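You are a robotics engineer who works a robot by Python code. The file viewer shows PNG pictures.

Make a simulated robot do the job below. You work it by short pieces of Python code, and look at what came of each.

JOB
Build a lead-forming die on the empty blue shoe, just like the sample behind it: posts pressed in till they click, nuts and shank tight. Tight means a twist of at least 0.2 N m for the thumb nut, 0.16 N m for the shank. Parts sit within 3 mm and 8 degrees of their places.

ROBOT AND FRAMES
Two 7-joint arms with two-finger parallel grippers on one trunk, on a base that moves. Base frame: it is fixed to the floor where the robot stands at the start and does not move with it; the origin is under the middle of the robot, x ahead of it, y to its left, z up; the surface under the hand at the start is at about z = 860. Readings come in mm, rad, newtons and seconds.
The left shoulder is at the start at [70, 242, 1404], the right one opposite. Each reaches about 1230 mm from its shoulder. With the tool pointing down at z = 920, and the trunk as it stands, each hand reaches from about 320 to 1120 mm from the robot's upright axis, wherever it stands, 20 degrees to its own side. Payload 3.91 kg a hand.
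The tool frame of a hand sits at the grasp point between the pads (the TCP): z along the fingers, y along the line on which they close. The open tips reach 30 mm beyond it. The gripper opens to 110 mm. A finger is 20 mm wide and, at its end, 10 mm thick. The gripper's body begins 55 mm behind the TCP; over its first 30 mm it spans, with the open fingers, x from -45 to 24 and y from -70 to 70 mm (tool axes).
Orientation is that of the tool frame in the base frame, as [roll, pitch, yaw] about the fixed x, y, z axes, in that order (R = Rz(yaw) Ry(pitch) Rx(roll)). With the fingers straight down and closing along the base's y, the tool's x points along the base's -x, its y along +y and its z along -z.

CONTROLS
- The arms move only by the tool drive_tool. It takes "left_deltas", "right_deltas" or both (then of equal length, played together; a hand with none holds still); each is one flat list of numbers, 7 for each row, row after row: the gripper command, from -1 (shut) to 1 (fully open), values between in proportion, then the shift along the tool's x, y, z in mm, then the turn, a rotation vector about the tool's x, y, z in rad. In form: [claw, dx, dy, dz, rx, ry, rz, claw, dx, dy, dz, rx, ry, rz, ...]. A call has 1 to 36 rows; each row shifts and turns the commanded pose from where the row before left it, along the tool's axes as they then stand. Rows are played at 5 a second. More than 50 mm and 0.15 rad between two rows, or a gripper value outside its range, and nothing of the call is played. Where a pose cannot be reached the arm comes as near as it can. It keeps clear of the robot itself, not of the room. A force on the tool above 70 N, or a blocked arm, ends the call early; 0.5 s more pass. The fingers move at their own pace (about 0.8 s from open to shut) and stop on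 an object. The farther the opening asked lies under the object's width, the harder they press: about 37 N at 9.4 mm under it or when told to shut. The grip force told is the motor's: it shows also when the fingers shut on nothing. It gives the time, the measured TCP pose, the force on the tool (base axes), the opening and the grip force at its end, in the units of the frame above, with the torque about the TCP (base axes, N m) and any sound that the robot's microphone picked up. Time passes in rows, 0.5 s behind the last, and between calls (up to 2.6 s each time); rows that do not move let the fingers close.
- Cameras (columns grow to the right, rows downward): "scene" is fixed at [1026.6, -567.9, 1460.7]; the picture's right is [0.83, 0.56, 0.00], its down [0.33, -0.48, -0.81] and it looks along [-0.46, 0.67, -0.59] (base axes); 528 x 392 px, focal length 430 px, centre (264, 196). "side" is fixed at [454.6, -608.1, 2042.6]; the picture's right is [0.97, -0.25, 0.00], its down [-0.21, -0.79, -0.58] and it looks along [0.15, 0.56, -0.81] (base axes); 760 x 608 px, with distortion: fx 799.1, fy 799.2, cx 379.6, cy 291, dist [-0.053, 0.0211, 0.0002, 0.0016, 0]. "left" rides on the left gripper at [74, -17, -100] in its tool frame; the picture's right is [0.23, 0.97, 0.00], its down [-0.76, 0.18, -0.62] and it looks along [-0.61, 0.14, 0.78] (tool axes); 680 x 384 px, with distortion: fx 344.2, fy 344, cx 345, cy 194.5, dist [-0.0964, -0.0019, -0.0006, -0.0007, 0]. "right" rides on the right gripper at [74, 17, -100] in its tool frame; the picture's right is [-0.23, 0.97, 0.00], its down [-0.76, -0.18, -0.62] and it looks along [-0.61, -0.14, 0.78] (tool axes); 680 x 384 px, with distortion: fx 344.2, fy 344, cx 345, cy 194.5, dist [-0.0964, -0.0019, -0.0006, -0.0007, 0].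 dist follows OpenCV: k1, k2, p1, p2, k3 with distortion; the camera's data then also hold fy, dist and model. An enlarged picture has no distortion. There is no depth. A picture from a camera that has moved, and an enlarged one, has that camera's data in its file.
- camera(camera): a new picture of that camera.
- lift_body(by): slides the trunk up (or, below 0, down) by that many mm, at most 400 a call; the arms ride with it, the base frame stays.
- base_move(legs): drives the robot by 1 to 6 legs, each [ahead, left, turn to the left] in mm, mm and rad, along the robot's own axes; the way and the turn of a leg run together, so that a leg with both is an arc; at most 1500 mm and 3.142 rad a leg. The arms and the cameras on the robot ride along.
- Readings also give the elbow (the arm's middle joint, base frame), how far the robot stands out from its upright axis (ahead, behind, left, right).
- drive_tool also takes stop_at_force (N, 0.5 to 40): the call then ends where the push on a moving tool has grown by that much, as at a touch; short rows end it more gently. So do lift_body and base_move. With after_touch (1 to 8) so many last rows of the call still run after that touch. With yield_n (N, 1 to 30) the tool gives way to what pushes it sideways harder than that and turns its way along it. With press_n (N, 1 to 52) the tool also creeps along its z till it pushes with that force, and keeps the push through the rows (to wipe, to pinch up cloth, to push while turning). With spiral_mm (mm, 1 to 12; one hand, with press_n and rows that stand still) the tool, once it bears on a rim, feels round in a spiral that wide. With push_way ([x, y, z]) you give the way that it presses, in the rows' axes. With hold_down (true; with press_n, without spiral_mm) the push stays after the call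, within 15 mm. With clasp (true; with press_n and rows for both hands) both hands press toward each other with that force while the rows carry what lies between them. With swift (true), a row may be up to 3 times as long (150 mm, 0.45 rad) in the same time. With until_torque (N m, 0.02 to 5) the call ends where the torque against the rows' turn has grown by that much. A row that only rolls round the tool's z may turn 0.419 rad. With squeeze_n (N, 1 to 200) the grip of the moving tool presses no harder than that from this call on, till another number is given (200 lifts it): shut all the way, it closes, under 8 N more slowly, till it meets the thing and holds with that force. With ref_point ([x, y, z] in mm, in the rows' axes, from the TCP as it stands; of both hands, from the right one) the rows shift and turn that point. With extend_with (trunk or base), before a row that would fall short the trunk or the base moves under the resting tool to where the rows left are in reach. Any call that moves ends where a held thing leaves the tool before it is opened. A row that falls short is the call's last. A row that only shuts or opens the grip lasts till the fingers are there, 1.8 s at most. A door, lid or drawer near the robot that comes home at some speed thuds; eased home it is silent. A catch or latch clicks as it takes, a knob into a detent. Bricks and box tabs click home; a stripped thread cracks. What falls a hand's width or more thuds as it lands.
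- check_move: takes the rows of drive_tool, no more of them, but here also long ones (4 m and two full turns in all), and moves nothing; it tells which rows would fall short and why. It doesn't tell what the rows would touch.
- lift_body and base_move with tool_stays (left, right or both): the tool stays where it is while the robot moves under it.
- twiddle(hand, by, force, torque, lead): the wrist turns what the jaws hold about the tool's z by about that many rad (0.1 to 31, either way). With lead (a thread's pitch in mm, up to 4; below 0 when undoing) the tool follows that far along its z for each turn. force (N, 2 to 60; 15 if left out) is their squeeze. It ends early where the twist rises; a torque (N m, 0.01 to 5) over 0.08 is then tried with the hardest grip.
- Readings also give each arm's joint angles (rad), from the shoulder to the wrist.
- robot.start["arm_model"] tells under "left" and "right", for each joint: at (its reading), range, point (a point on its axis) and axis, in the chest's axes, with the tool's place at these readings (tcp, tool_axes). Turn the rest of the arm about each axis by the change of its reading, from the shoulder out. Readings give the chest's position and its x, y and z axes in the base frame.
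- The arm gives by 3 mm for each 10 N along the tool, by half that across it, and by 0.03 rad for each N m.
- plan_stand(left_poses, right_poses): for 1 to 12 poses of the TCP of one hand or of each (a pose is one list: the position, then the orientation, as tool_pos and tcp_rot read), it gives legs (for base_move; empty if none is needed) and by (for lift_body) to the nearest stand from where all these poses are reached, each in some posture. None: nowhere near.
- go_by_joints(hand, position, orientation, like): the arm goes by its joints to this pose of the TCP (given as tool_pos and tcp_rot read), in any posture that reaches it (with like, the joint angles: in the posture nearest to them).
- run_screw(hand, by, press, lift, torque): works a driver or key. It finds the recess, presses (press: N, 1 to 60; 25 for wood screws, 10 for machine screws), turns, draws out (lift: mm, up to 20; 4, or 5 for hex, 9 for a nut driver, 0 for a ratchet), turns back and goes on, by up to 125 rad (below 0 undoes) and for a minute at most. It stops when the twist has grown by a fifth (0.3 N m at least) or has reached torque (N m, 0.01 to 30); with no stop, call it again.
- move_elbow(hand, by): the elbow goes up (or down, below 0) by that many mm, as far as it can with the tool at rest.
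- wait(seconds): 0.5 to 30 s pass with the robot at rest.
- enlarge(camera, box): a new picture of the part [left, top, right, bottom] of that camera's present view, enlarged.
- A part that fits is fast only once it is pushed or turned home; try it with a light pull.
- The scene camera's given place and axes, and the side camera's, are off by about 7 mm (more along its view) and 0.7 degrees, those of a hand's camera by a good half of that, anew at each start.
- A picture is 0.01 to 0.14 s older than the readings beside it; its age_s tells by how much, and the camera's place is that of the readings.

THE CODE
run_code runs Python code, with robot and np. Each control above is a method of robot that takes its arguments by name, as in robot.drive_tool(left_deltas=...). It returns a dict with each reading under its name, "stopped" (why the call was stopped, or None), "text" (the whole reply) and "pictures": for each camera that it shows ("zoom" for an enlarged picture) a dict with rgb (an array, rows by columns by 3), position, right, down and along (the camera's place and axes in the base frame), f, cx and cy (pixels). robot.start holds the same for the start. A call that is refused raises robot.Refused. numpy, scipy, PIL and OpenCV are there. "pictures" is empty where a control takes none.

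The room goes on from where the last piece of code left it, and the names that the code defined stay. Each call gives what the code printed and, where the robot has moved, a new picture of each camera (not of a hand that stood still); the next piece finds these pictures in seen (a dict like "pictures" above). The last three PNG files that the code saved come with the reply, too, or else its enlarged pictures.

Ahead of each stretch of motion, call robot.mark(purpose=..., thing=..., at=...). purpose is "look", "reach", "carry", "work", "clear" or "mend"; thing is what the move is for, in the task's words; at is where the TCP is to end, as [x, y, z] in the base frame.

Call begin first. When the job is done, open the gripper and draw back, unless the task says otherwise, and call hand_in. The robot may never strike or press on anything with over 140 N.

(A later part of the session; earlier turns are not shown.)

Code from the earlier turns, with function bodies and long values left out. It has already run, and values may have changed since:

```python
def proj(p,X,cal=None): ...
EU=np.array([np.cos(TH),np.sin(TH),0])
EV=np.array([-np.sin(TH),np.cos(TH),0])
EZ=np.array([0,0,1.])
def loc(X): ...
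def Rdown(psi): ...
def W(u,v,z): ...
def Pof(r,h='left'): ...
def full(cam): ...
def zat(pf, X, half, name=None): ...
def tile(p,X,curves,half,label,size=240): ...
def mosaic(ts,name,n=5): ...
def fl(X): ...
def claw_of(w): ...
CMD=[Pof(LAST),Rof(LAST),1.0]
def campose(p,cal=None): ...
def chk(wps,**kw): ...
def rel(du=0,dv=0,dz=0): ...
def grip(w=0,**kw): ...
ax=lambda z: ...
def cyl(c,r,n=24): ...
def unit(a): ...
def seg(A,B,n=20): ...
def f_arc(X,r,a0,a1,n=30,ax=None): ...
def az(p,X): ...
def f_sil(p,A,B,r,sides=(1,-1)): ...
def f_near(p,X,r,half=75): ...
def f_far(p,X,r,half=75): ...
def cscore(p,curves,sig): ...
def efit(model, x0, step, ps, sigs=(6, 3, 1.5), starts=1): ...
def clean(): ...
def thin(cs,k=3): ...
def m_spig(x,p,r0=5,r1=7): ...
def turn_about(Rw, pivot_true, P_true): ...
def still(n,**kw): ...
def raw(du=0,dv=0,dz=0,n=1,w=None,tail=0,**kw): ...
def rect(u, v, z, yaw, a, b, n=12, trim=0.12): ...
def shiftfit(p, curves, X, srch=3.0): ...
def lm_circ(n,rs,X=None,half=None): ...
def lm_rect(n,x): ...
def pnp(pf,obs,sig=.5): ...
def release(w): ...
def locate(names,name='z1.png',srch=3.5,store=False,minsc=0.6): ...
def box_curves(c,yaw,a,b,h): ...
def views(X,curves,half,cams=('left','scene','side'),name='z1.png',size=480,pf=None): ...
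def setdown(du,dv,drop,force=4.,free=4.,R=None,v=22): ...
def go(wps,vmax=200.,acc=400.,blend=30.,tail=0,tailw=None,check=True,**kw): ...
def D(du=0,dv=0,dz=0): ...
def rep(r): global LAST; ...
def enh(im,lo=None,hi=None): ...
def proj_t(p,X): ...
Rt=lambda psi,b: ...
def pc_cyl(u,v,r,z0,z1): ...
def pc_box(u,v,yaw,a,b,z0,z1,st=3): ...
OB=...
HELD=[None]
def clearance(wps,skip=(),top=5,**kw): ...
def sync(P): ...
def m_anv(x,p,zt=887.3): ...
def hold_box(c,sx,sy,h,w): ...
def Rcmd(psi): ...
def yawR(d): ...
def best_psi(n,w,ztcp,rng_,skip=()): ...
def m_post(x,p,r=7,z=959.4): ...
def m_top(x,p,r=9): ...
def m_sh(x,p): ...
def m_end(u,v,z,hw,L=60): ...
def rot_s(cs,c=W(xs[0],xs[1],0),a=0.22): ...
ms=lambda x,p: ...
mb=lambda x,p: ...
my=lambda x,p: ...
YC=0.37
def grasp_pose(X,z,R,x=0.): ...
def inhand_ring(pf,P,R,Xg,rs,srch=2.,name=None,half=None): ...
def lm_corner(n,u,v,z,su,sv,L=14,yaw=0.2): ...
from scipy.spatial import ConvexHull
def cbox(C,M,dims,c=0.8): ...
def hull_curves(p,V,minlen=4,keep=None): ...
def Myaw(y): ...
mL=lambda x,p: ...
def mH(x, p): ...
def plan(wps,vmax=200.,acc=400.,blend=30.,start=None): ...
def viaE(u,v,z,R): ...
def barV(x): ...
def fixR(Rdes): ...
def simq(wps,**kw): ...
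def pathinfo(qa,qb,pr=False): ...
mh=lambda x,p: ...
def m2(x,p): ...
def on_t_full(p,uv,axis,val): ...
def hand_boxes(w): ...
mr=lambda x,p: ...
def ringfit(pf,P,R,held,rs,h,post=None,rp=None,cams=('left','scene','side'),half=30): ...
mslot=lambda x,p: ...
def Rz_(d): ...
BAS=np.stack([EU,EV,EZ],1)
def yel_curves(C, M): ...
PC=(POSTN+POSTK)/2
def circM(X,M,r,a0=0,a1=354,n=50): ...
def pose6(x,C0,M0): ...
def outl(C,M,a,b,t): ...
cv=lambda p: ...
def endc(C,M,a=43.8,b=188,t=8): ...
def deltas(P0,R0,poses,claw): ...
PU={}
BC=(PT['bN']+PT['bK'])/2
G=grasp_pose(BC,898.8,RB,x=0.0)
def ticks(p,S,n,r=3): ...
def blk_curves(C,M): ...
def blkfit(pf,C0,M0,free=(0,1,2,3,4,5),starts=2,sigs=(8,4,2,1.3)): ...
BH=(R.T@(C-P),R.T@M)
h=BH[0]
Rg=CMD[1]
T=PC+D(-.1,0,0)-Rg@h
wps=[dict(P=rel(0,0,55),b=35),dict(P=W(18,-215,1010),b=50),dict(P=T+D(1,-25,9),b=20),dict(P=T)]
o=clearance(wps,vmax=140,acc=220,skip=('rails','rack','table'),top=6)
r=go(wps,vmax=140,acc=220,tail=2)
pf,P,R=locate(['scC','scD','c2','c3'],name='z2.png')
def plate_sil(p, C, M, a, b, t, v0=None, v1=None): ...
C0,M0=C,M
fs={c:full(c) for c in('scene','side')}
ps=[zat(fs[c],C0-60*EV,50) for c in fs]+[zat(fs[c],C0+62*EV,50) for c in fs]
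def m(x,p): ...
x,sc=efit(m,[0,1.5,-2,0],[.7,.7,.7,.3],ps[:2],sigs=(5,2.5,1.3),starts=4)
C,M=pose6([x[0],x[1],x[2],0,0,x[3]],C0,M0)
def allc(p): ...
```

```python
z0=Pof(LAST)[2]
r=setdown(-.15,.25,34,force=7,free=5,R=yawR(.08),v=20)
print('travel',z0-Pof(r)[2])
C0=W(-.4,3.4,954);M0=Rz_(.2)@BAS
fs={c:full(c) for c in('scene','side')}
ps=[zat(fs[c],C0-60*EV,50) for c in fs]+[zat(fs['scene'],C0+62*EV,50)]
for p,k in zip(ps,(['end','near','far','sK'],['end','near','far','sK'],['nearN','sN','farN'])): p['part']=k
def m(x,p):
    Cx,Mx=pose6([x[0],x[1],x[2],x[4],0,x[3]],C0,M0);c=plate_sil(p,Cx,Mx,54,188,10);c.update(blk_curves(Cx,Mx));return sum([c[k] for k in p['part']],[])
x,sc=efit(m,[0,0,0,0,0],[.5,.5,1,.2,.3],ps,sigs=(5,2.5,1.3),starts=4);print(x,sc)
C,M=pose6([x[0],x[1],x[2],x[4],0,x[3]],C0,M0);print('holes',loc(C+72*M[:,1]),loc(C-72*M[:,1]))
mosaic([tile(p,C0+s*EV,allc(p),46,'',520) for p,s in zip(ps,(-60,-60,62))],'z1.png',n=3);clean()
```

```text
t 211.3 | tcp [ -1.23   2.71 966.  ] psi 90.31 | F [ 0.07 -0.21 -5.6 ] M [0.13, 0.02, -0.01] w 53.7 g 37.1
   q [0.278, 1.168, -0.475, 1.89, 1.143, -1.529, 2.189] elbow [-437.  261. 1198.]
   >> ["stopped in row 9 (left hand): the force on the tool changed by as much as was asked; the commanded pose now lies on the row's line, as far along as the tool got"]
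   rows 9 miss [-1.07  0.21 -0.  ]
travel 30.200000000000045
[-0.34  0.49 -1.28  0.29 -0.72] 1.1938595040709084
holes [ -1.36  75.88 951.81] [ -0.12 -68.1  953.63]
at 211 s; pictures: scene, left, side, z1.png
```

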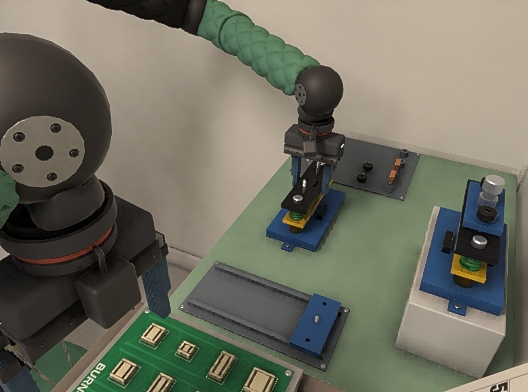

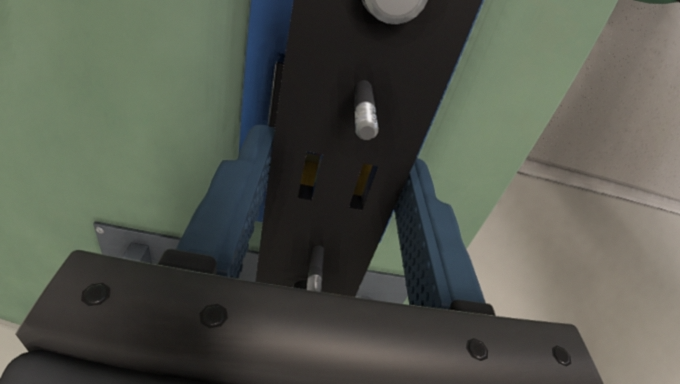

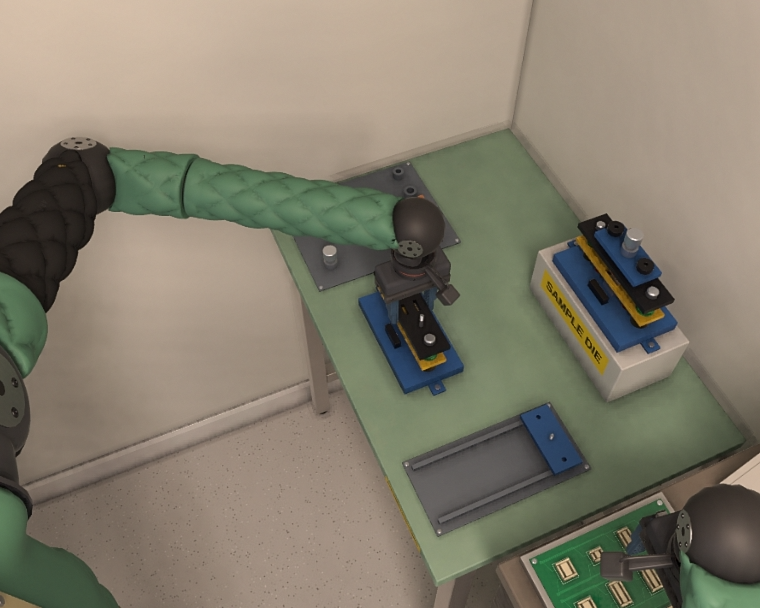

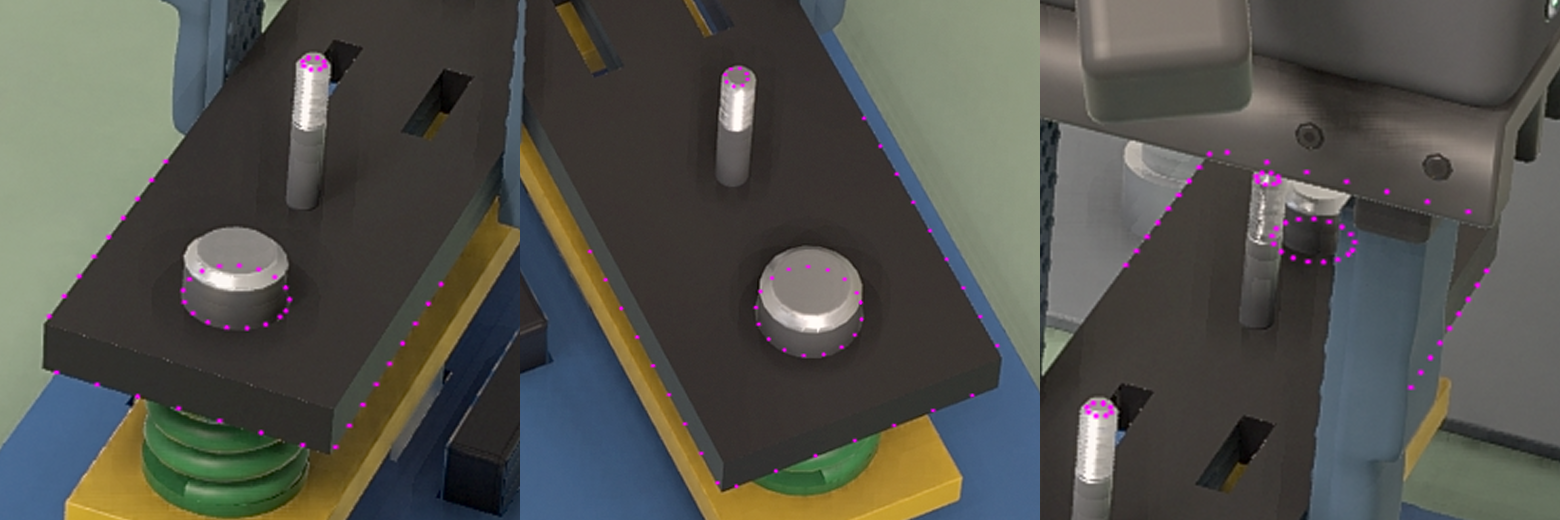

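```python
def box_edges(p,C,M,dims,trim=.1):
    # visible edges of a convex box; C centre
    h=np.array(dims)/2;cam=M.T@(campose(p)[0]-C);o=[]
    for k in range(3):
        i,j=[a for a in range(3) if a!=k]
        for si in(1,-1):
            for sj in(1,-1):
                if si*cam[i]>h[i] or sj*cam[j]>h[j]:
                    a=np.zeros(3);a[i]=si*h[i];a[j]=sj*h[j];b=a.copy();a[k]=-h[k]*(1-2*trim);b[k]=-a[k]
                    o.append(seg(C+M@a,C+M@b,max(8,int(dims[k]/1.2))))
    return o
PF={}
for n,v in(('2',188.6),('1',246.6)):
    ps=[PU['a'+n],PU['scene'+n],PU['side'+n]]
    C0=W(138.5,v,902);M0=Rz_(.2)@BAS
    best=None
    for zz in (-2,0,2,4):
        x,sc=efit(lambda x,p:box_edges(p,*pose6(x[:6],C0,M0),(10,30,10)),[0,0,zz,0,0,0],[1,1,1,1,1,1],ps,sigs=(10,5,2.5))
        if best is None or sc>best[1]: best=(x,sc)
    x,sc=efit(lambda x,p:box_edges(p,*pose6(x[:6],C0,M0),x[6:]),[*best[0],10,30,10],[1,1,1,1,1,1,1,1,1],ps,sigs=(5,2.5,1.3));print(n,x,sc)
    PF[n]=(*pose6(x[:6],C0,M0),x[6:]);print(loc(PF[n][0]))
mosaic([tile(PU[k+n],PF[n][0]-8*EZ,thin(box_edges(PU[k+n],*PF[n]),2),28,k+n,400) for n in'21' for k in('a','b','scene','side')],'z1.png',n=4);clean()
```

```text
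2 [ 0.41 -0.19  3.5   1.13  0.39  0.41  9.93 29.5   9.39] 1.0317933970567923
[138.91 188.41 905.5 ]
1 [ 0.27 -0.08  3.39  1.01  0.09  0.23  9.87 29.47  9.41] 1.0484577071005161
[138.77 246.52 905.39]
at 211 s; pictures: z1.png
```

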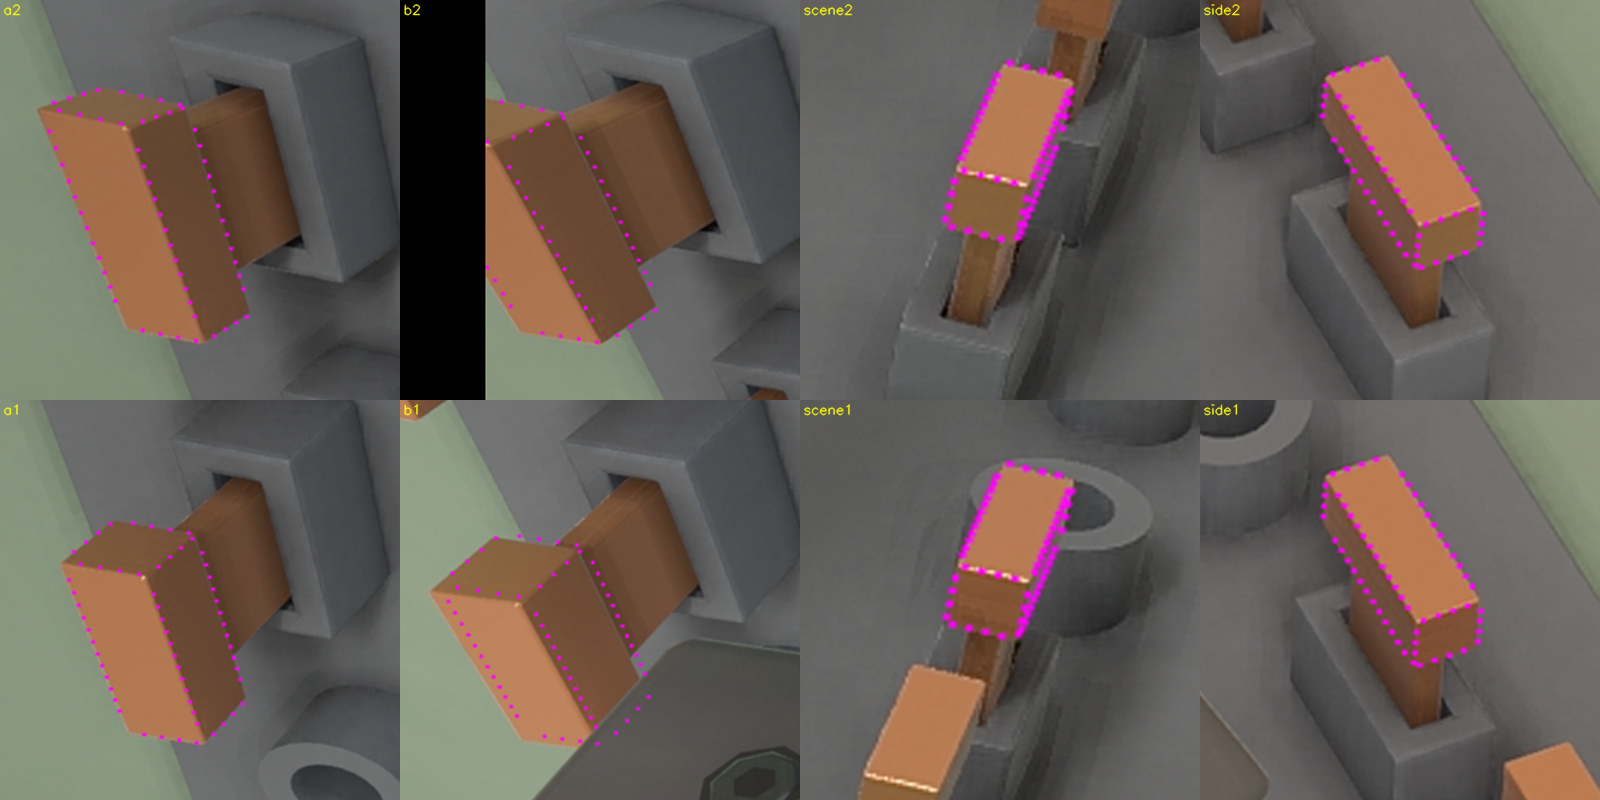

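```python
HELD[0]=None
OB['blkP']=pc_box(-.4,3.4,.2,54,188,943.8,953.8);OB['studsP']=np.vstack([pc_cyl(-.55,43.4,3,954,984),pc_cyl(-.26,-36.6,3,954,984)])
OB['pu2']=np.vstack([pc_box(138.9,188.4,.5,10,30,900.6,910.3),pc_box(138.9,188.4,.5,5,22,866,900)]);OB['pu1']=np.vstack([pc_box(138.8,246.5,.4,10,30,900.6,910.3),pc_box(138.8,246.5,.4,5,22,866,900)])
R0=Rdown(0.3)
G=grasp_pose(PF['2'][0],931.9,R0,x=-.3);print(loc(G));Hv=G+16*EZ
old=list(CMD);CMD[2]=claw_of(68);CMD[0]=CMD[0]-1.5*EZ
wps=[dict(P=rel(0,3,60),b=22),dict(P=W(85,115,1020),R=Rdown(40),w=55,b=60),dict(P=Hv+D(-4,-4,26),R=R0,w=42,b=22),dict(P=Hv)]
o=clearance(wps,vmax=200,acc=380,top=6);simq(wps);CMD[:]=old
```

```text
[138.62 188.04 931.9 ]
clear: [(('blkP', 'tip'), (6.7, [-0.0, 3.0, 969.0])), (('studsP', 'tip'), (8.9, [31.0, 46.0, 1023.0])), (('pu2', 'tip'), (9.5, [139.0, 188.0, 948.0])), (('blkP', 'finger'), (14.6, [-0.0, 3.0, 969.0])), (('pu1', 'tip'), (14.6, [139.0, 188.0, 948.0])), (('yelP', 'tip'), (26.1, [-0.0, 3.0, 969.0]))]
3 [ 0.35  1.19 -0.46  1.89  1.2  -1.6   2.11] 0.0 [-425.  267. 1211.]
7 [ 0.41  1.19 -0.49  1.75  1.22 -1.59  1.6 ] 0.0 [-413.  265. 1217.]
11 [ 0.49  1.17 -0.53  1.6   1.22 -1.57  1.06] 0.0 [-395.  258. 1218.]
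15 [ 0.56  1.14 -0.59  1.44  1.21 -1.54  0.52] 0.0 [-376.  247. 1211.]
19 [ 0.6   1.09 -0.63  1.3   1.19 -1.49  0.16] 0.0 [-358.  232. 1198.]
20 [ 0.6   1.08 -0.63  1.29  1.18 -1.48  0.16] 0.0 [-357.  230. 1196.]
at 211 s; pictures: none, as the robot has not moved
```

```python
robot.mark(purpose='clear',thing='black plate',at=fl(rel(0,3,58)))
r=rep(robot.drive_tool(left_deltas=[-1,0,0,1.5,0,0,0, claw_of(68),0,0,0,0,0,0]));CMD[0]=CMD[0]-1.5*EZ;CMD[2]=claw_of(68)
assert r['left_width']>62
robot.mark(purpose='reach',thing='first copper punch',at=fl(G))
r=go(wps,vmax=225,acc=400,tail=1);assert not r['stopped']
pf,P,R=locate(['nut1','nut2','scC','holderK','holderN','scB'])
```

```text
t 212.2 | tcp [  0.31   2.89 964.3 ] psi 90.25 | F [ 0.07  0.5  -0.5 ] M [-0.01, 0.02, -0.01] w 67.9 g 0.0
   q [0.274, 1.168, -0.476, 1.89, 1.134, -1.522, 2.19] elbow [-441.  260. 1198.]
t 216.5 | tcp [137.82 188.37 949.7 ] psi 0.41 | F [ 0.06 -0.31  0.3 ] M [0.0, 0.0, -0.04] w 42.7 g 0.0
   q [0.567, 1.105, -0.607, 1.325, 1.18, -1.478, 0.175] elbow [-370.  231. 1207.]
   rows 20 miss [-0.8   0.33  1.8 ]
nut2 out;   nut1 res [0.07 0.04];  scC res [-0.11 -0.05];  holderK res [0.4 0.1];  holderN res [ 0.33 -0.25];  scB res [-0.11  0.07];
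true tcp [137.25 188.06 950.46] psi 0.21 lean [ 0.73 -0.11] off cmd [-1.37  0.03  2.56]
at 217 s; pictures: scene, left, side, z1.png
```

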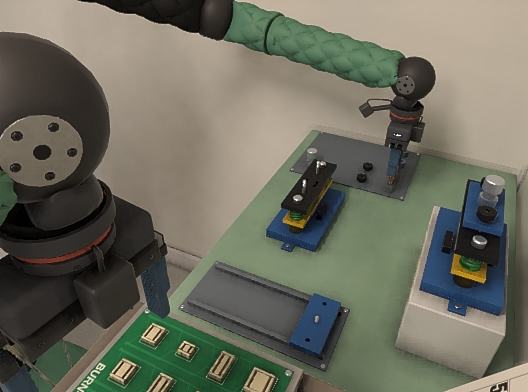

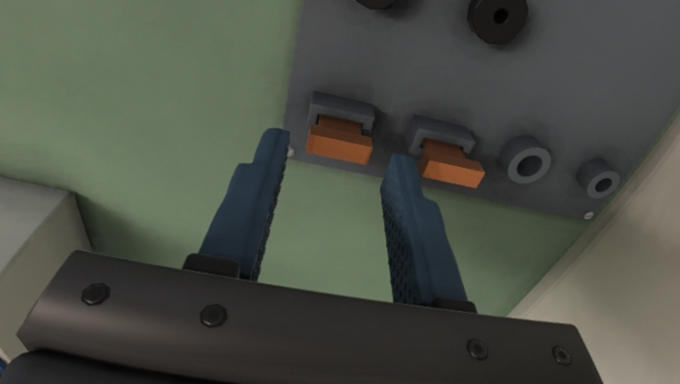

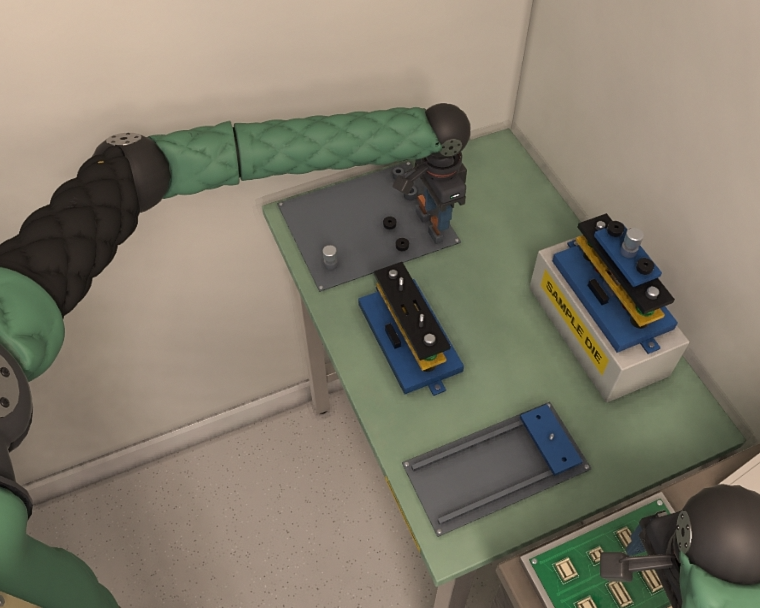

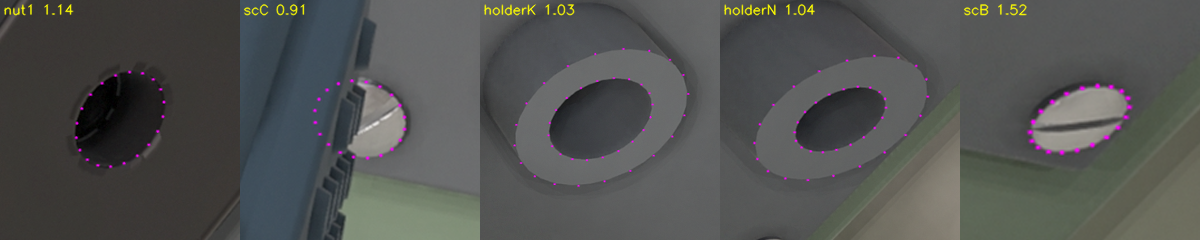

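```python
C0=W(-.4,3.4,953.6);M0=Rz_(.2)@BAS
fs={c:full(c) for c in('scene','side')}
ps=[zat(fs[c],C0+s*EV,50) for s in(-55,55) for c in fs]
for p,k in zip(ps,(['end','near','far','sK'],['end','near','far','sK'],['nearN','sN','farN','endN'],['nearN','sN','farN','endN'])): p['part']=k
def m(x,p):
    Cx,Mx=pose6(x,C0,M0);c=plate_sil(p,Cx,Mx,54,188,10);c.update(blk_curves(Cx,Mx));return sum([c[k] for k in p['part']],[])
x,sc=efit(m,[0]*6,[.5,.5,1,.2,.3,.2],ps,sigs=(5,2.5,1.3),starts=3);print(x,sc)
C,M=pose6(x,C0,M0);print('holes',loc(C+72*M[:,1]),loc(C-72*M[:,1]));BLK=(C,M)
mosaic([tile(p,C0+s*EV,allc(p)+thin(blk_curves(C,M)['slots']),50,'',560) for p,s in zip(ps,(-50,-50,50,50))],'z1.png',n=2);clean()
ts=[]
for n in '21':
    p=zat(pf,PF[n][0]-5*EZ,26);PU['c'+n]=p
    x,sc=efit(lambda x,p:box_edges(p,*pose6([*x[:2],0,*x[2:]],*PF[n][:2]),PF[n][2]),[0]*5,[1,1,1,1,1],[p],sigs=(8,4,2,1.3));print(n,x,sc)
    ts.append(tile(p,PF[n][0]-5*EZ,thin(box_edges(p,*PF[n]),2),25,n,500))
mosaic(ts,'z2.png');clean()
```

```text
[ 0.09  0.43  0.12 -0.06  0.41 -0.02] 1.2566211247966959
holes [ -0.53  75.83 953.65] [ -0.08 -68.17 953.78]
2 [-0.13  0.51  0.15 -1.04  0.44] 0.9597784507701352
1 [-0.08  0.4   0.26 -1.17  0.53] 0.972324932999111
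at 217 s; pictures: z1.png, z2.png
```

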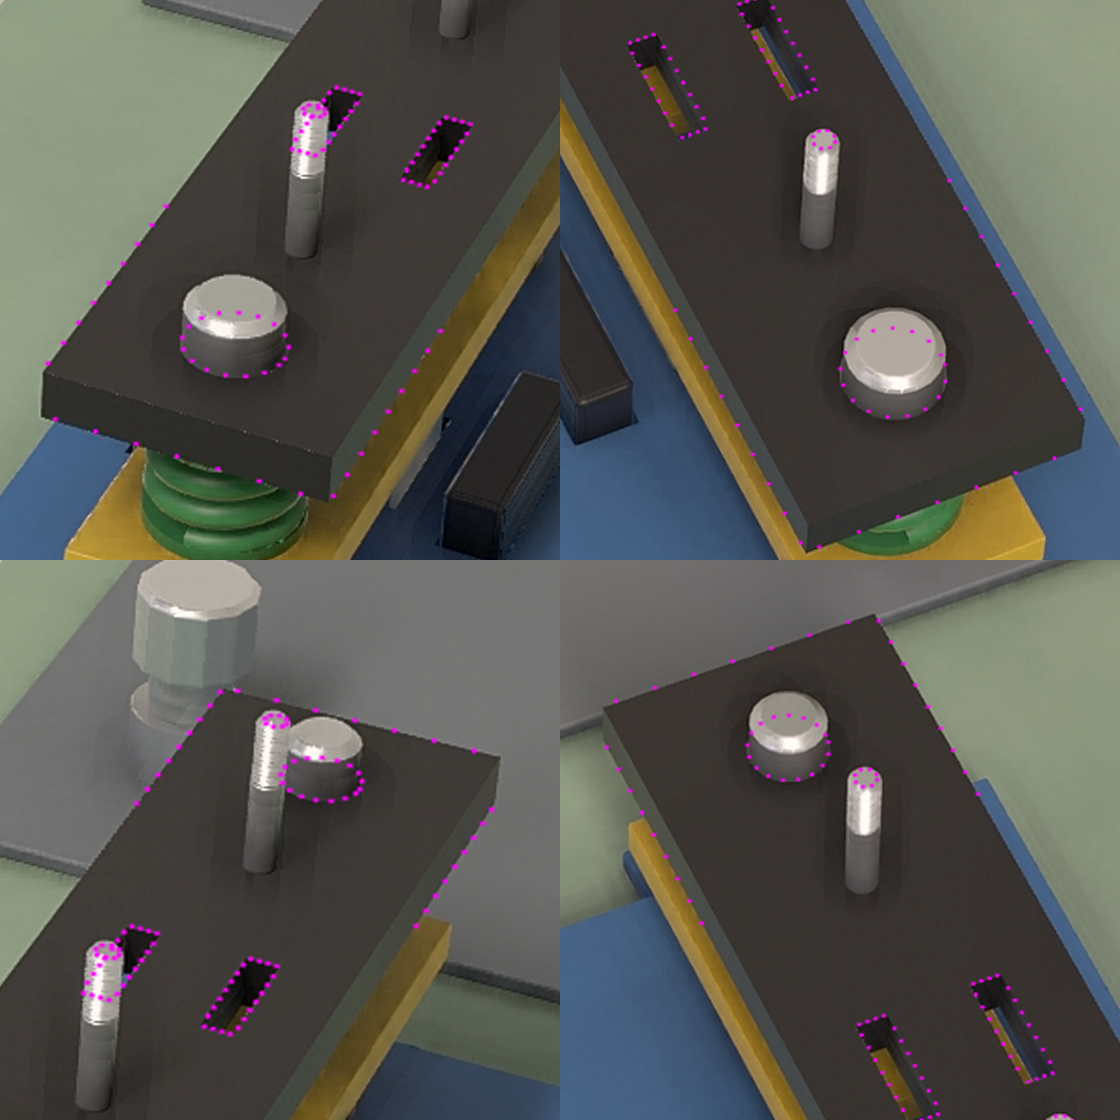

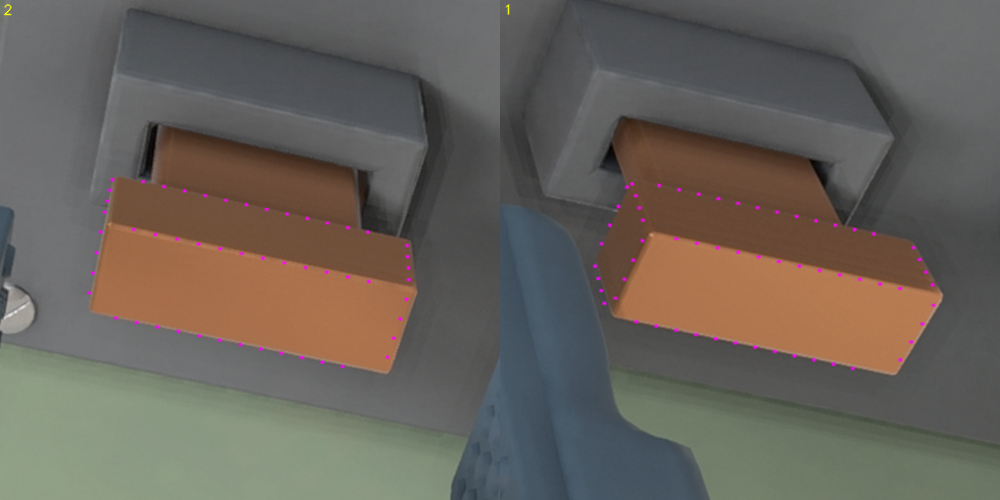

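```python
sync(P-1.0*EZ)
r=go([dict(P=G+D(0,.4,0))],vmax=60,acc=300,tail=1);assert not r['stopped']
r=grip(0)
pf,P,R=locate(['nut1','scC','holderK','holderN','scB'],name=None)
p=zat(pf,PF['2'][0]-5*EZ,26)
C0=PF['2'][0];M0=Rz_(.4)@BAS
def head_c(p,C,M,dims=(9.9,29.5,9.4)):
    e1,e2,e3=M.T;a,b,c=np.array(dims)/2;su=np.sign((campose(p)[0]-C)@e1)
    return [seg(C+i*a*e1+j*c*e3-b*.8*e2,C+i*a*e1+j*c*e3+b*.8*e2,25) for i,j in((1,1),(-1,1),(su,-1))]+[seg(C-.8*a*e1+c*e3+s*b*e2,C+.8*a*e1+c*e3+s*b*e2,10) for s in(1,-1)]
x,sc=efit(lambda x,p:head_c(p,*pose6([x[0],x[1],0,0,0,x[2]],C0,M0)),[0]*3,[1,1,1],[p],sigs=(8,4,2,1.3));print(x,sc)
C,M=pose6([x[0],x[1],0,0,0,x[2]],C0,M0);PH=(R.T@(C-P),R.T@M);print(PH)
mosaic([tile(p,C0-5*EZ,thin(head_c(p,C,M),2),25,'',500)],'z1.png');clean()
```

```text
t 217.6 | tcp [138.67 187.94 930.3 ] psi 0.41 | F [ 1.13  0.14 -0.1 ] M [-0.02, 0.01, 0.0] w 42.7 g 0.0
   q [0.562, 1.087, -0.611, 1.3, 1.169, -1.459, 0.162] elbow [-368.  227. 1192.]
   rows 4 miss [ 0.05 -0.49 -1.6 ]
t 218.4 | tcp [138.67 187.94 930.2 ] psi 0.30 | F [-0.71 -0.    1.2 ] M [-0.04, 0.03, -0.01] w 29.1 g 37.2
   q [0.562, 1.086, -0.611, 1.299, 1.169, -1.461, 0.161] elbow [-368.  231. 1192.]
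scC weak;   nut1 res [ 0.   -0.02];  holderK res [-1.46 -0.07];  holderN res [-2.23 -0.96];  scB res [0.17 0.03];
true tcp [140.77 189.92 929.81] psi 0.98 lean [-0.1   0.02] off cmd [ 2.15  1.48 -2.09]
[-1.03  1.3   0.62] 0.8868382491687388
(array([ 2.84, -0.17, 24.31]), array([[-1.,  0.,  0.],
       [ 0.,  1.,  0.],
       [-0.,  0., -1.]]))
at 218 s; pictures: scene, left, side, z1.png
```

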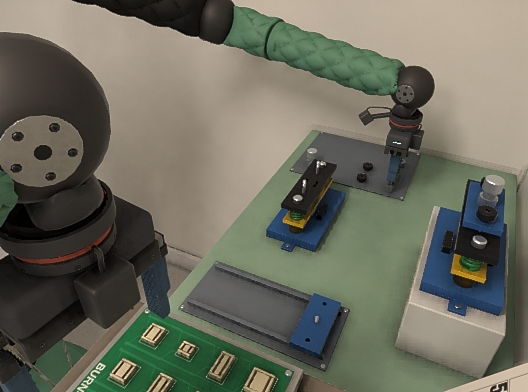

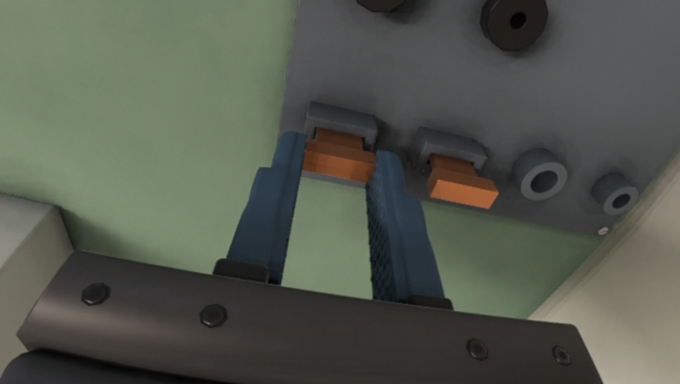

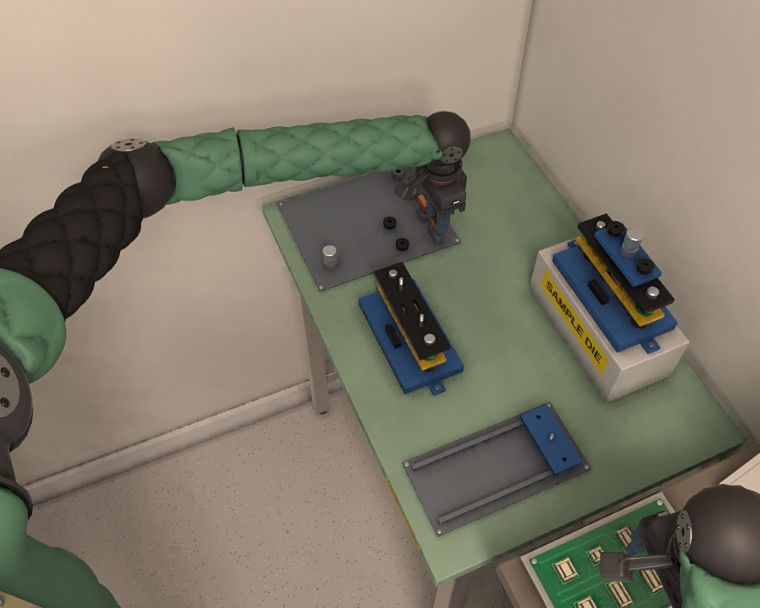

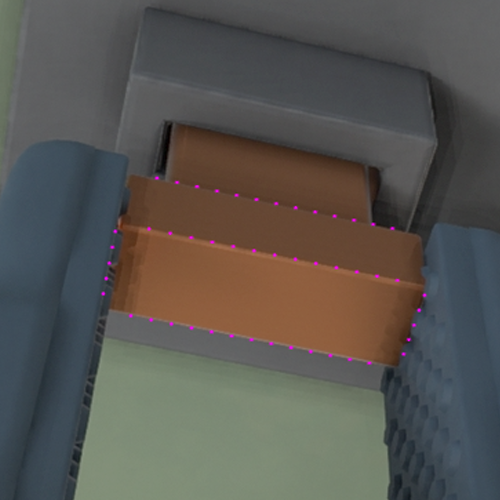

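```python
pf,P,R=locate(['nut1','holderK','holderN','scB'],name='z2.png',srch=6)
pf,P,R=locate(['nut1','holderK','holderN'],name=None)
p=zat(pf,PF['2'][0]-5*EZ,26)
x,sc=efit(lambda x,p:head_c(p,*pose6([x[0],x[1],0,0,0,x[2]],C0,M0)),[0]*3,[1,1,1],[p],sigs=(8,4,2,1.3));print(x,sc)
C,M=pose6([x[0],x[1],0,0,0,x[2]],C0,M0);PH=(R.T@(C-P),R.T@M);print(PH)
# fingertip height from the fixed cameras
def tipc(P,R,w):
    o=[]
    for s in(1,-1):
        K=lambda x,y,z:P+R@np.array([x-.3,YC+s*(w/2+y),z])
        o+=[seg(K(-10,0,29.7),K(10,0,29.7),7),seg(K(-10,10,29.7),K(10,10,29.7),7)]
    return o
views(C,lambda p:tipc(P,R,29.5)+thin(box_edges(p,C,M,(9.9,29.5,9.4)),2),30,cams=('scene','side'),size=600);clean()
```

```text
nut1 res [-0.01  0.01];  holderK res [ 0.23 -0.24];  holderN res [ 0.45 -0.25];  scB res [-0.08  0.02];
true tcp [139.57 188.1  931.08] psi 0.09 lean [0.16 0.2 ] off cmd [ 0.95 -0.33 -0.82]
  nut1 res [-0.01  0.  ];  holderK res [ 0.01 -0.02];  holderN res [-0.01 -0.03];
true tcp [139.88 188.32 931.12] psi 0.32 lean [0.07 0.2 ] off cmd [ 1.26 -0.12 -0.78]
[-1.05 -0.07 -0.23] 0.9059789453656443
(array([ 2.05, -0.05, 25.62]), array([[-1., -0., -0.],
       [-0.,  1.,  0.],
       [ 0.,  0., -1.]]))
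at 218 s; pictures: z2.png, z1.png
```

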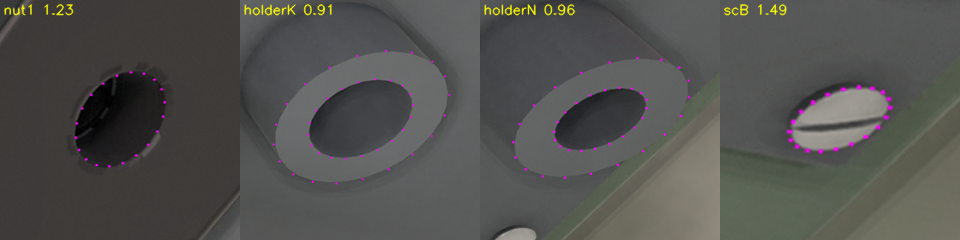

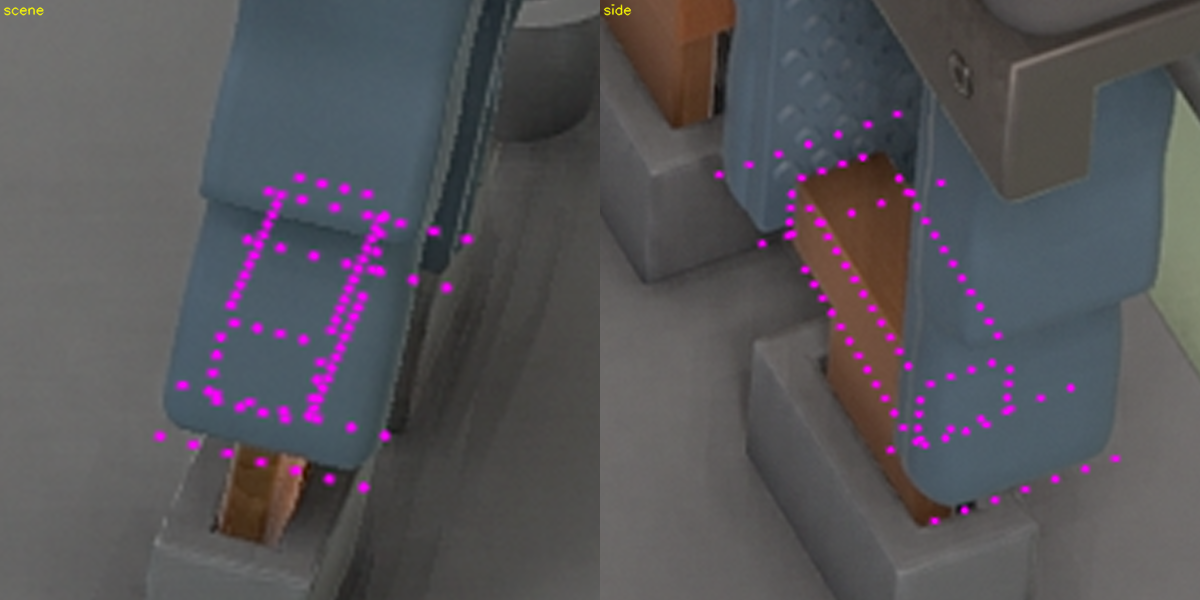

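```python
OB.pop('pu2');h=np.array([1.6,.1,25.6]);HELD[0]=((h[0]-2.5,h[1]-11,h[2]),(h[0]+2.5,h[1]+11,h[2]+39.5),29.1)
SLF=BLK[0]+11*BLK[1][:,0];SLN=BLK[0]-11*BLK[1][:,0];print(loc(SLF),loc(SLN))
sync(P-.7*EZ);Rg=CMD[1]
T=SLF+(7+39.5)*EZ-Rg@h;print(loc(T))
wps=[dict(P=rel(0,0,24),v=60,b=3),dict(P=rel(0,0,50),b=22),dict(P=W(75,60,1030),b=60),dict(P=T+D(22,3,8),b=16),dict(P=T)]
o=clearance(wps,vmax=150,acc=260,top=6,skip=('tray','table','ho2'));assert o[0][1][0]>4
robot.mark(purpose='carry',thing='first copper punch',at=fl(T-41*EZ))
r=go(wps,vmax=150,acc=260,tail=2);assert not r['stopped']
```

```text
[ 10.69   3.86 953.64] [-11.31   3.8  953.79]
[  12.29    3.77 1025.74]
clear: [(('blkP', 'held'), (6.8, [12.0, 4.0, 1026.0])), (('studsP', 'tip'), (17.1, [12.0, 4.0, 1026.0])), (('pu1', 'tip'), (18.6, [140.0, 188.0, 937.0])), (('studsP', 'held'), (26.9, [12.0, 4.0, 1026.0])), (('pu1', 'finger'), (28.2, [140.0, 188.0, 937.0])), (('ho1', 'held'), (29.2, [140.0, 188.0, 943.0]))]
t 221.9 | tcp [  11.14    4.48 1024.8 ] psi 0.30 | F [-0.35  0.35 -1.1 ] M [-0.01, -0.01, 0.02] w 29.1 g 37.3
   q [0.428, 1.239, -0.578, 1.913, 1.234, -1.55, 0.648] elbow [-421.  270. 1240.]
   rows 17 miss [-1.15  0.71 -0.94]
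at 222 s; pictures: scene, left, side
```

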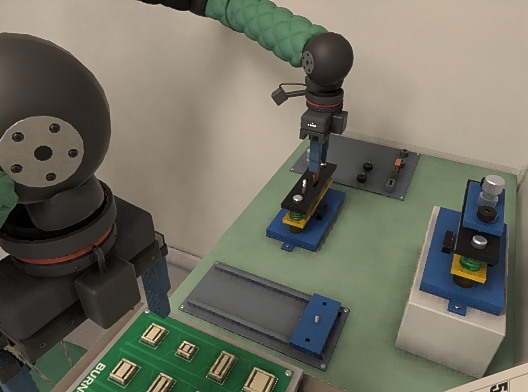

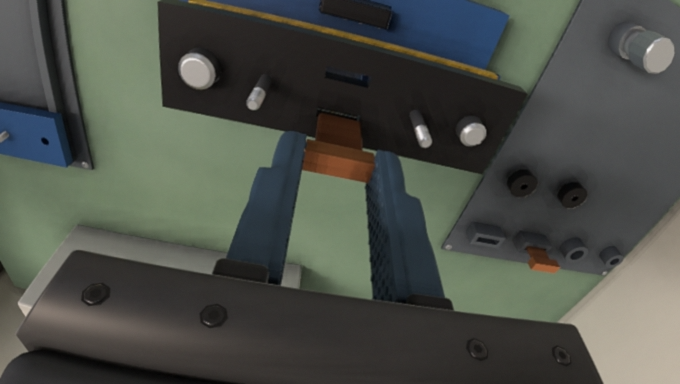

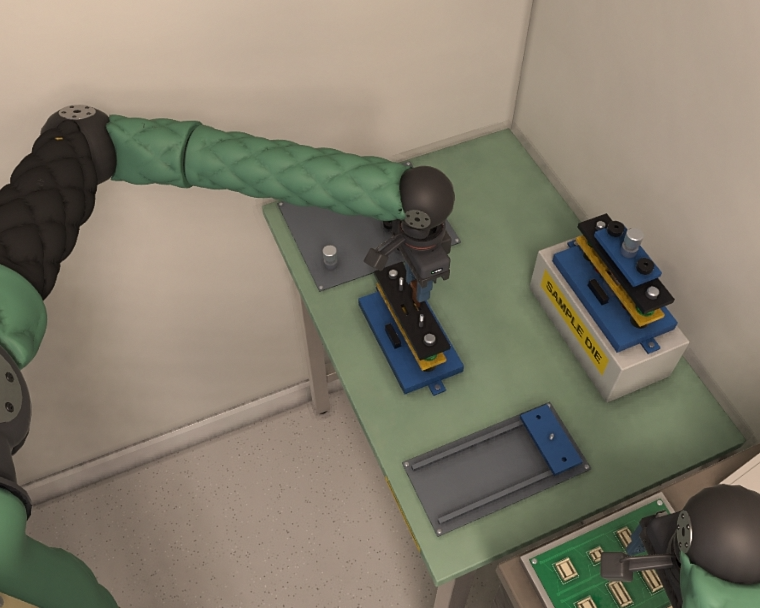

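```python
STK=BLK[0]-40*BLK[1][:,1]+30*EZ;STN=BLK[0]+40*BLK[1][:,1]+30*EZ
STK=W(-.18,-36.17,983.7);STN=W(-.43,43.83,983.7)
lm_circ('stK',[2.],STK);lm_circ('stN',[2.],STN)
lm_rect('slN',[*loc(SLN),.18,5.83,22.83]);lm_rect('slF',[*loc(SLF),.18,5.83,22.83])
pf,P,R=locate(['postKt','postNt','slN','stK','stN','nut1','nut2','scC'],name='z2.png')
Ch=P+R@h;print(loc(Ch))
ps=views(SLF+14*EZ,lambda p:thin(rect(*loc(SLF),.18,5.83,22.83,n=20)),22,pf=pf,size=540);clean()
```

```text
postKt res [-0.46  0.33];  postNt res [-0.45 -0.15];  slN res [-0.32 -0.18];  stK res [ 0.11 -0.2 ];  stN res [0.03 0.08];  nut1 res [ 0.07 -0.02];  nut2 res [ 0.1  -0.01];  scC res [-0.36  0.81];
true tcp [  10.56    4.12 1025.62] psi 0.33 lean [0.34 0.12] off cmd [-1.74  0.35 -0.11]
[   9.11    4.26 1000.01]
at 222 s; pictures: z2.png, z1.png
```

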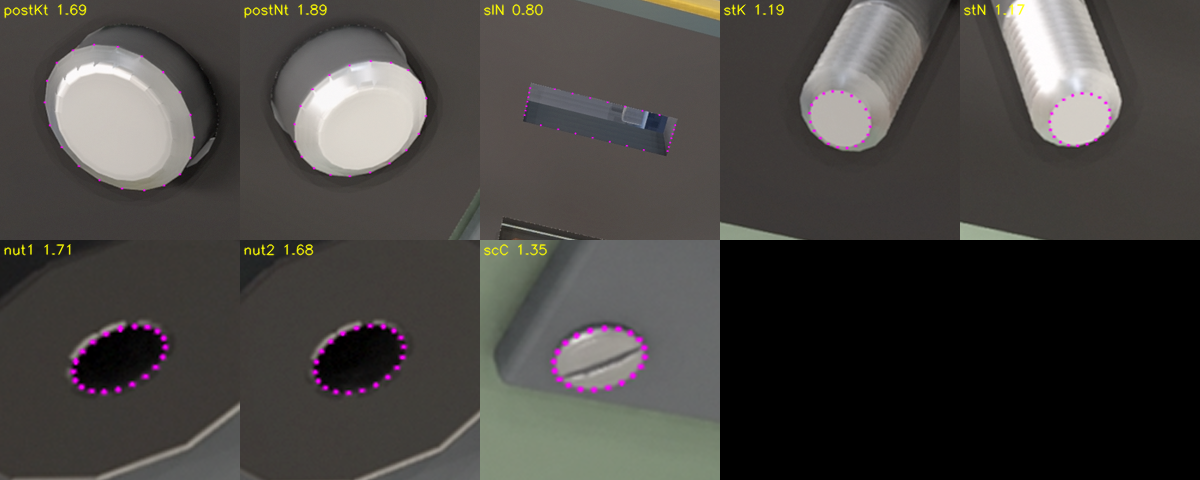

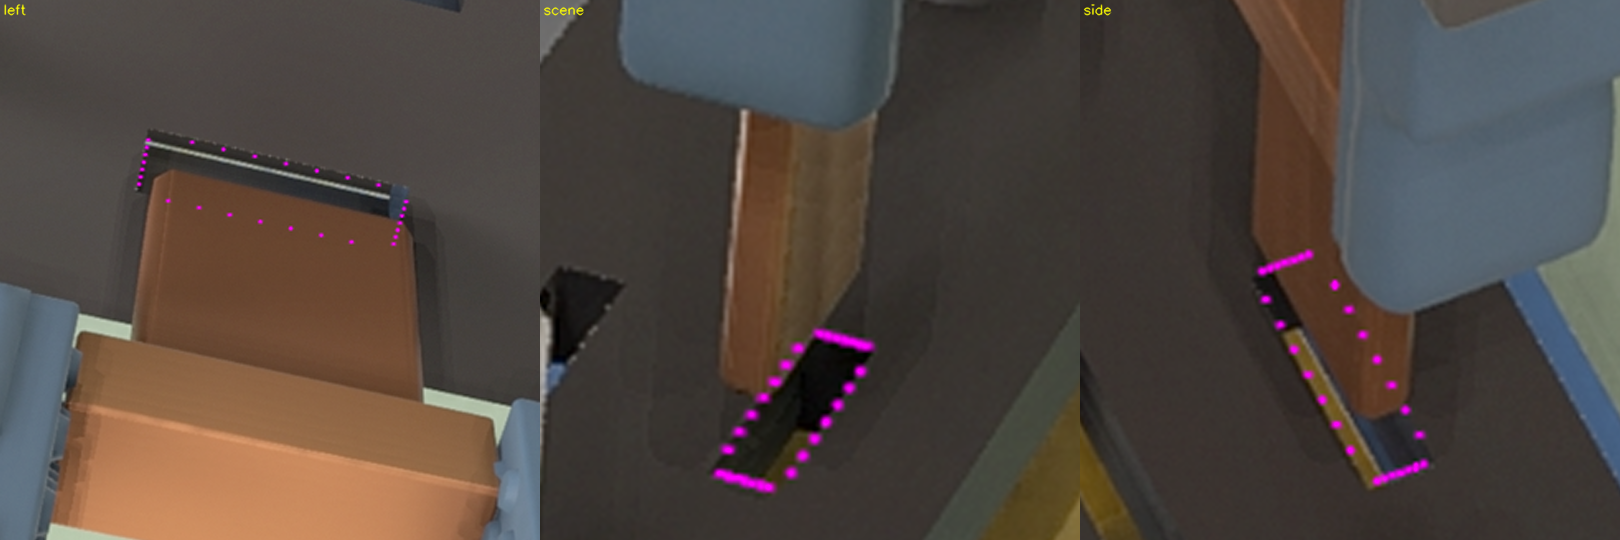

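```python
def stem_c(p,B,M,a=5,b=22,c=.8,L={'left':14,'scene':22,'side':9}):
    # B: centre of the stem's underside
    l=L[p['cam']];V=cbox(B+30*M[:,2],M,(a,b,60),c);H=ConvexHull(proj(p,V)).vertices;o=[]
    for i,j in zip(H,np.roll(H,-1)):
        A,Bb=V[i],V[j];za,zb=(A-B)@M[:,2],(Bb-B)@M[:,2]
        if min(za,zb)>10 or np.linalg.norm(A-Bb)<2.5: continue
        if max(za,zb)>10:
            if za>zb: A,Bb=Bb,A
            Bb=A+M[:,2]*l
        o.append(seg(A*.93+Bb*.07,A*.07+Bb*.93,max(6,int(np.linalg.norm(A-Bb)/.8))))
    return o
def stemfit(pf,B0,M0,slot,fitdims=False):
    ps=[zat(pf if c=='left' else full(c),B0+8*EZ,22) for c in('left','scene','side')]
    m=lambda x,p:stem_c(p,*pose6(x[:6],B0,M0),*(x[6:] if fitdims else ()))
    x,sc=efit(lambda x,p:m([*x,0,0,0,5,22],p),[0]*3,[.7,.7,1],ps,sigs=(10,5,2.5),starts=3)
    x,sc=efit(m,[*x,0,0,0]+([5,22] if fitdims else []),[.5,.5,.5,1,1,1]+([.5,.5] if fitdims else []),ps,sigs=(4,2.5,1.5));print(x,sc)
    B,M=pose6(x[:6],B0,M0);print('stem tip - slot',loc(B)-loc(slot),'up',BAS.T@M[:,2]*57.3,'yaw',np.degrees(np.arctan2(M[:,0]@EV,M[:,0]@EU)))
    mosaic([tile(p,B0+5*EZ,thin(m(x,p),2),19,'',520) for p in ps],'z1.png');clean();return B,M
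M0=Rz_(.33)@BAS
B,M=stemfit(pf,Ch-39.5*EZ,M0,SLF,True)
```

```text
[ 0.31  0.02  0.08 -0.41 -0.34 -0.89  4.93 21.83] 1.159153220647056
stem tip - slot [-1.27  0.42  6.96] up [-0.34  0.41 57.3 ] yaw -0.5569102482406522
at 222 s; pictures: z1.png
```

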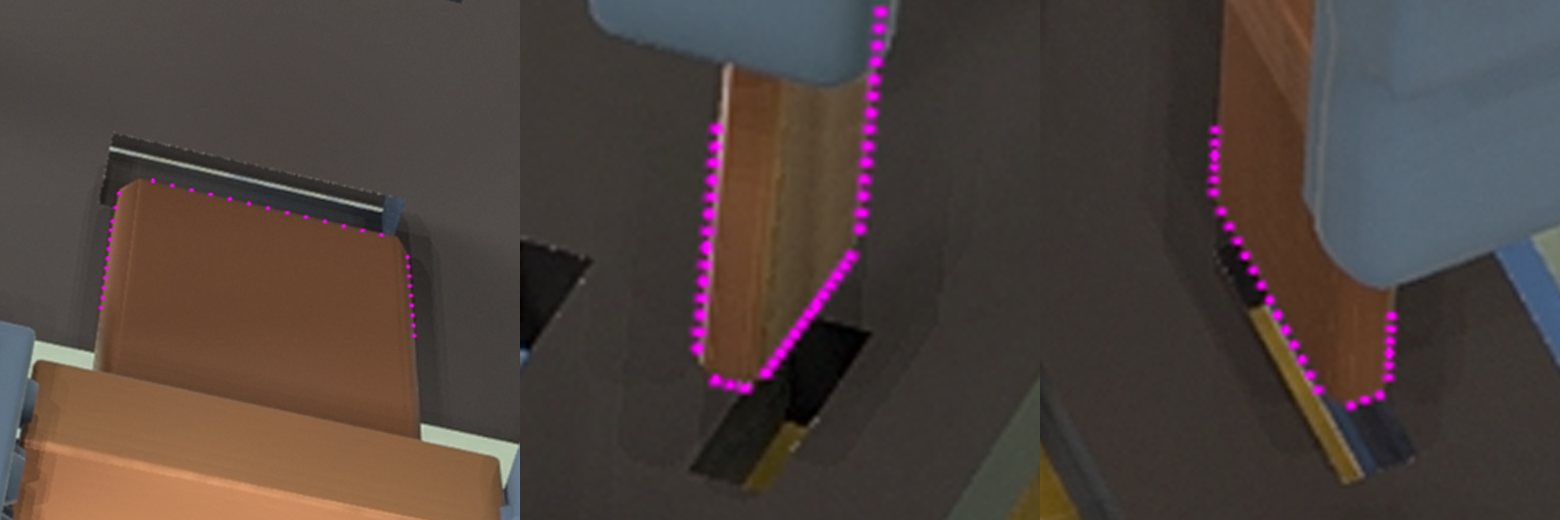

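```python
z0=Pof(LAST)[2]
r=setdown(1.1,-.45,45,force=4,free=3,R=yawR(.3),v=20)
print('travel',z0-Pof(r)[2])
pf,P,R=locate(['postKt','postNt','slN','stK','stN','nut1','nut2'],name=None)
print('head',loc(P+R@h),'want z',953.7+4.8)
views(SLF+5*EZ,lambda p:thin(box_edges(p,SLF+4.9*EZ,BLK[1],(9.9,29.6,9.6)),2),26,pf=pf,size=520);clean()
```

```text
t 225.1 | tcp [ 12.32   2.8  984.5 ] psi 0.41 | F [ 0.38 -0.16  0.6 ] M [0.02, -0.03, 0.01] w 29.1 g 37.0
   q [0.412, 1.216, -0.62, 1.878, 1.196, -1.497, 0.639] elbow [-423.  265. 1228.]
   >> ["stopped in row 12 (left hand): the force on the tool changed by as much as was asked; the commanded pose now lies on the row's line, as far along as the tool got"]
   rows 12 miss [-1.08 -0.52 -0.  ]
travel 40.299999999999955
  postKt res [-0.61  0.64];  postNt res [-0.46 -0.36];  slN res [-0.35 -0.1 ];  stK res [ 0.06 -0.04];  stN res [0.12 0.07];  nut1 res [-0.04 -0.02];  nut2 res [0.04 0.01];
true tcp [ 12.44   3.72 984.36] psi 0.35 lean [0.26 0.23] off cmd [-0.96  0.4  -0.14]
head [ 10.95   3.91 958.75] want z 958.5
at 225 s; pictures: scene, left, side, z1.png
```

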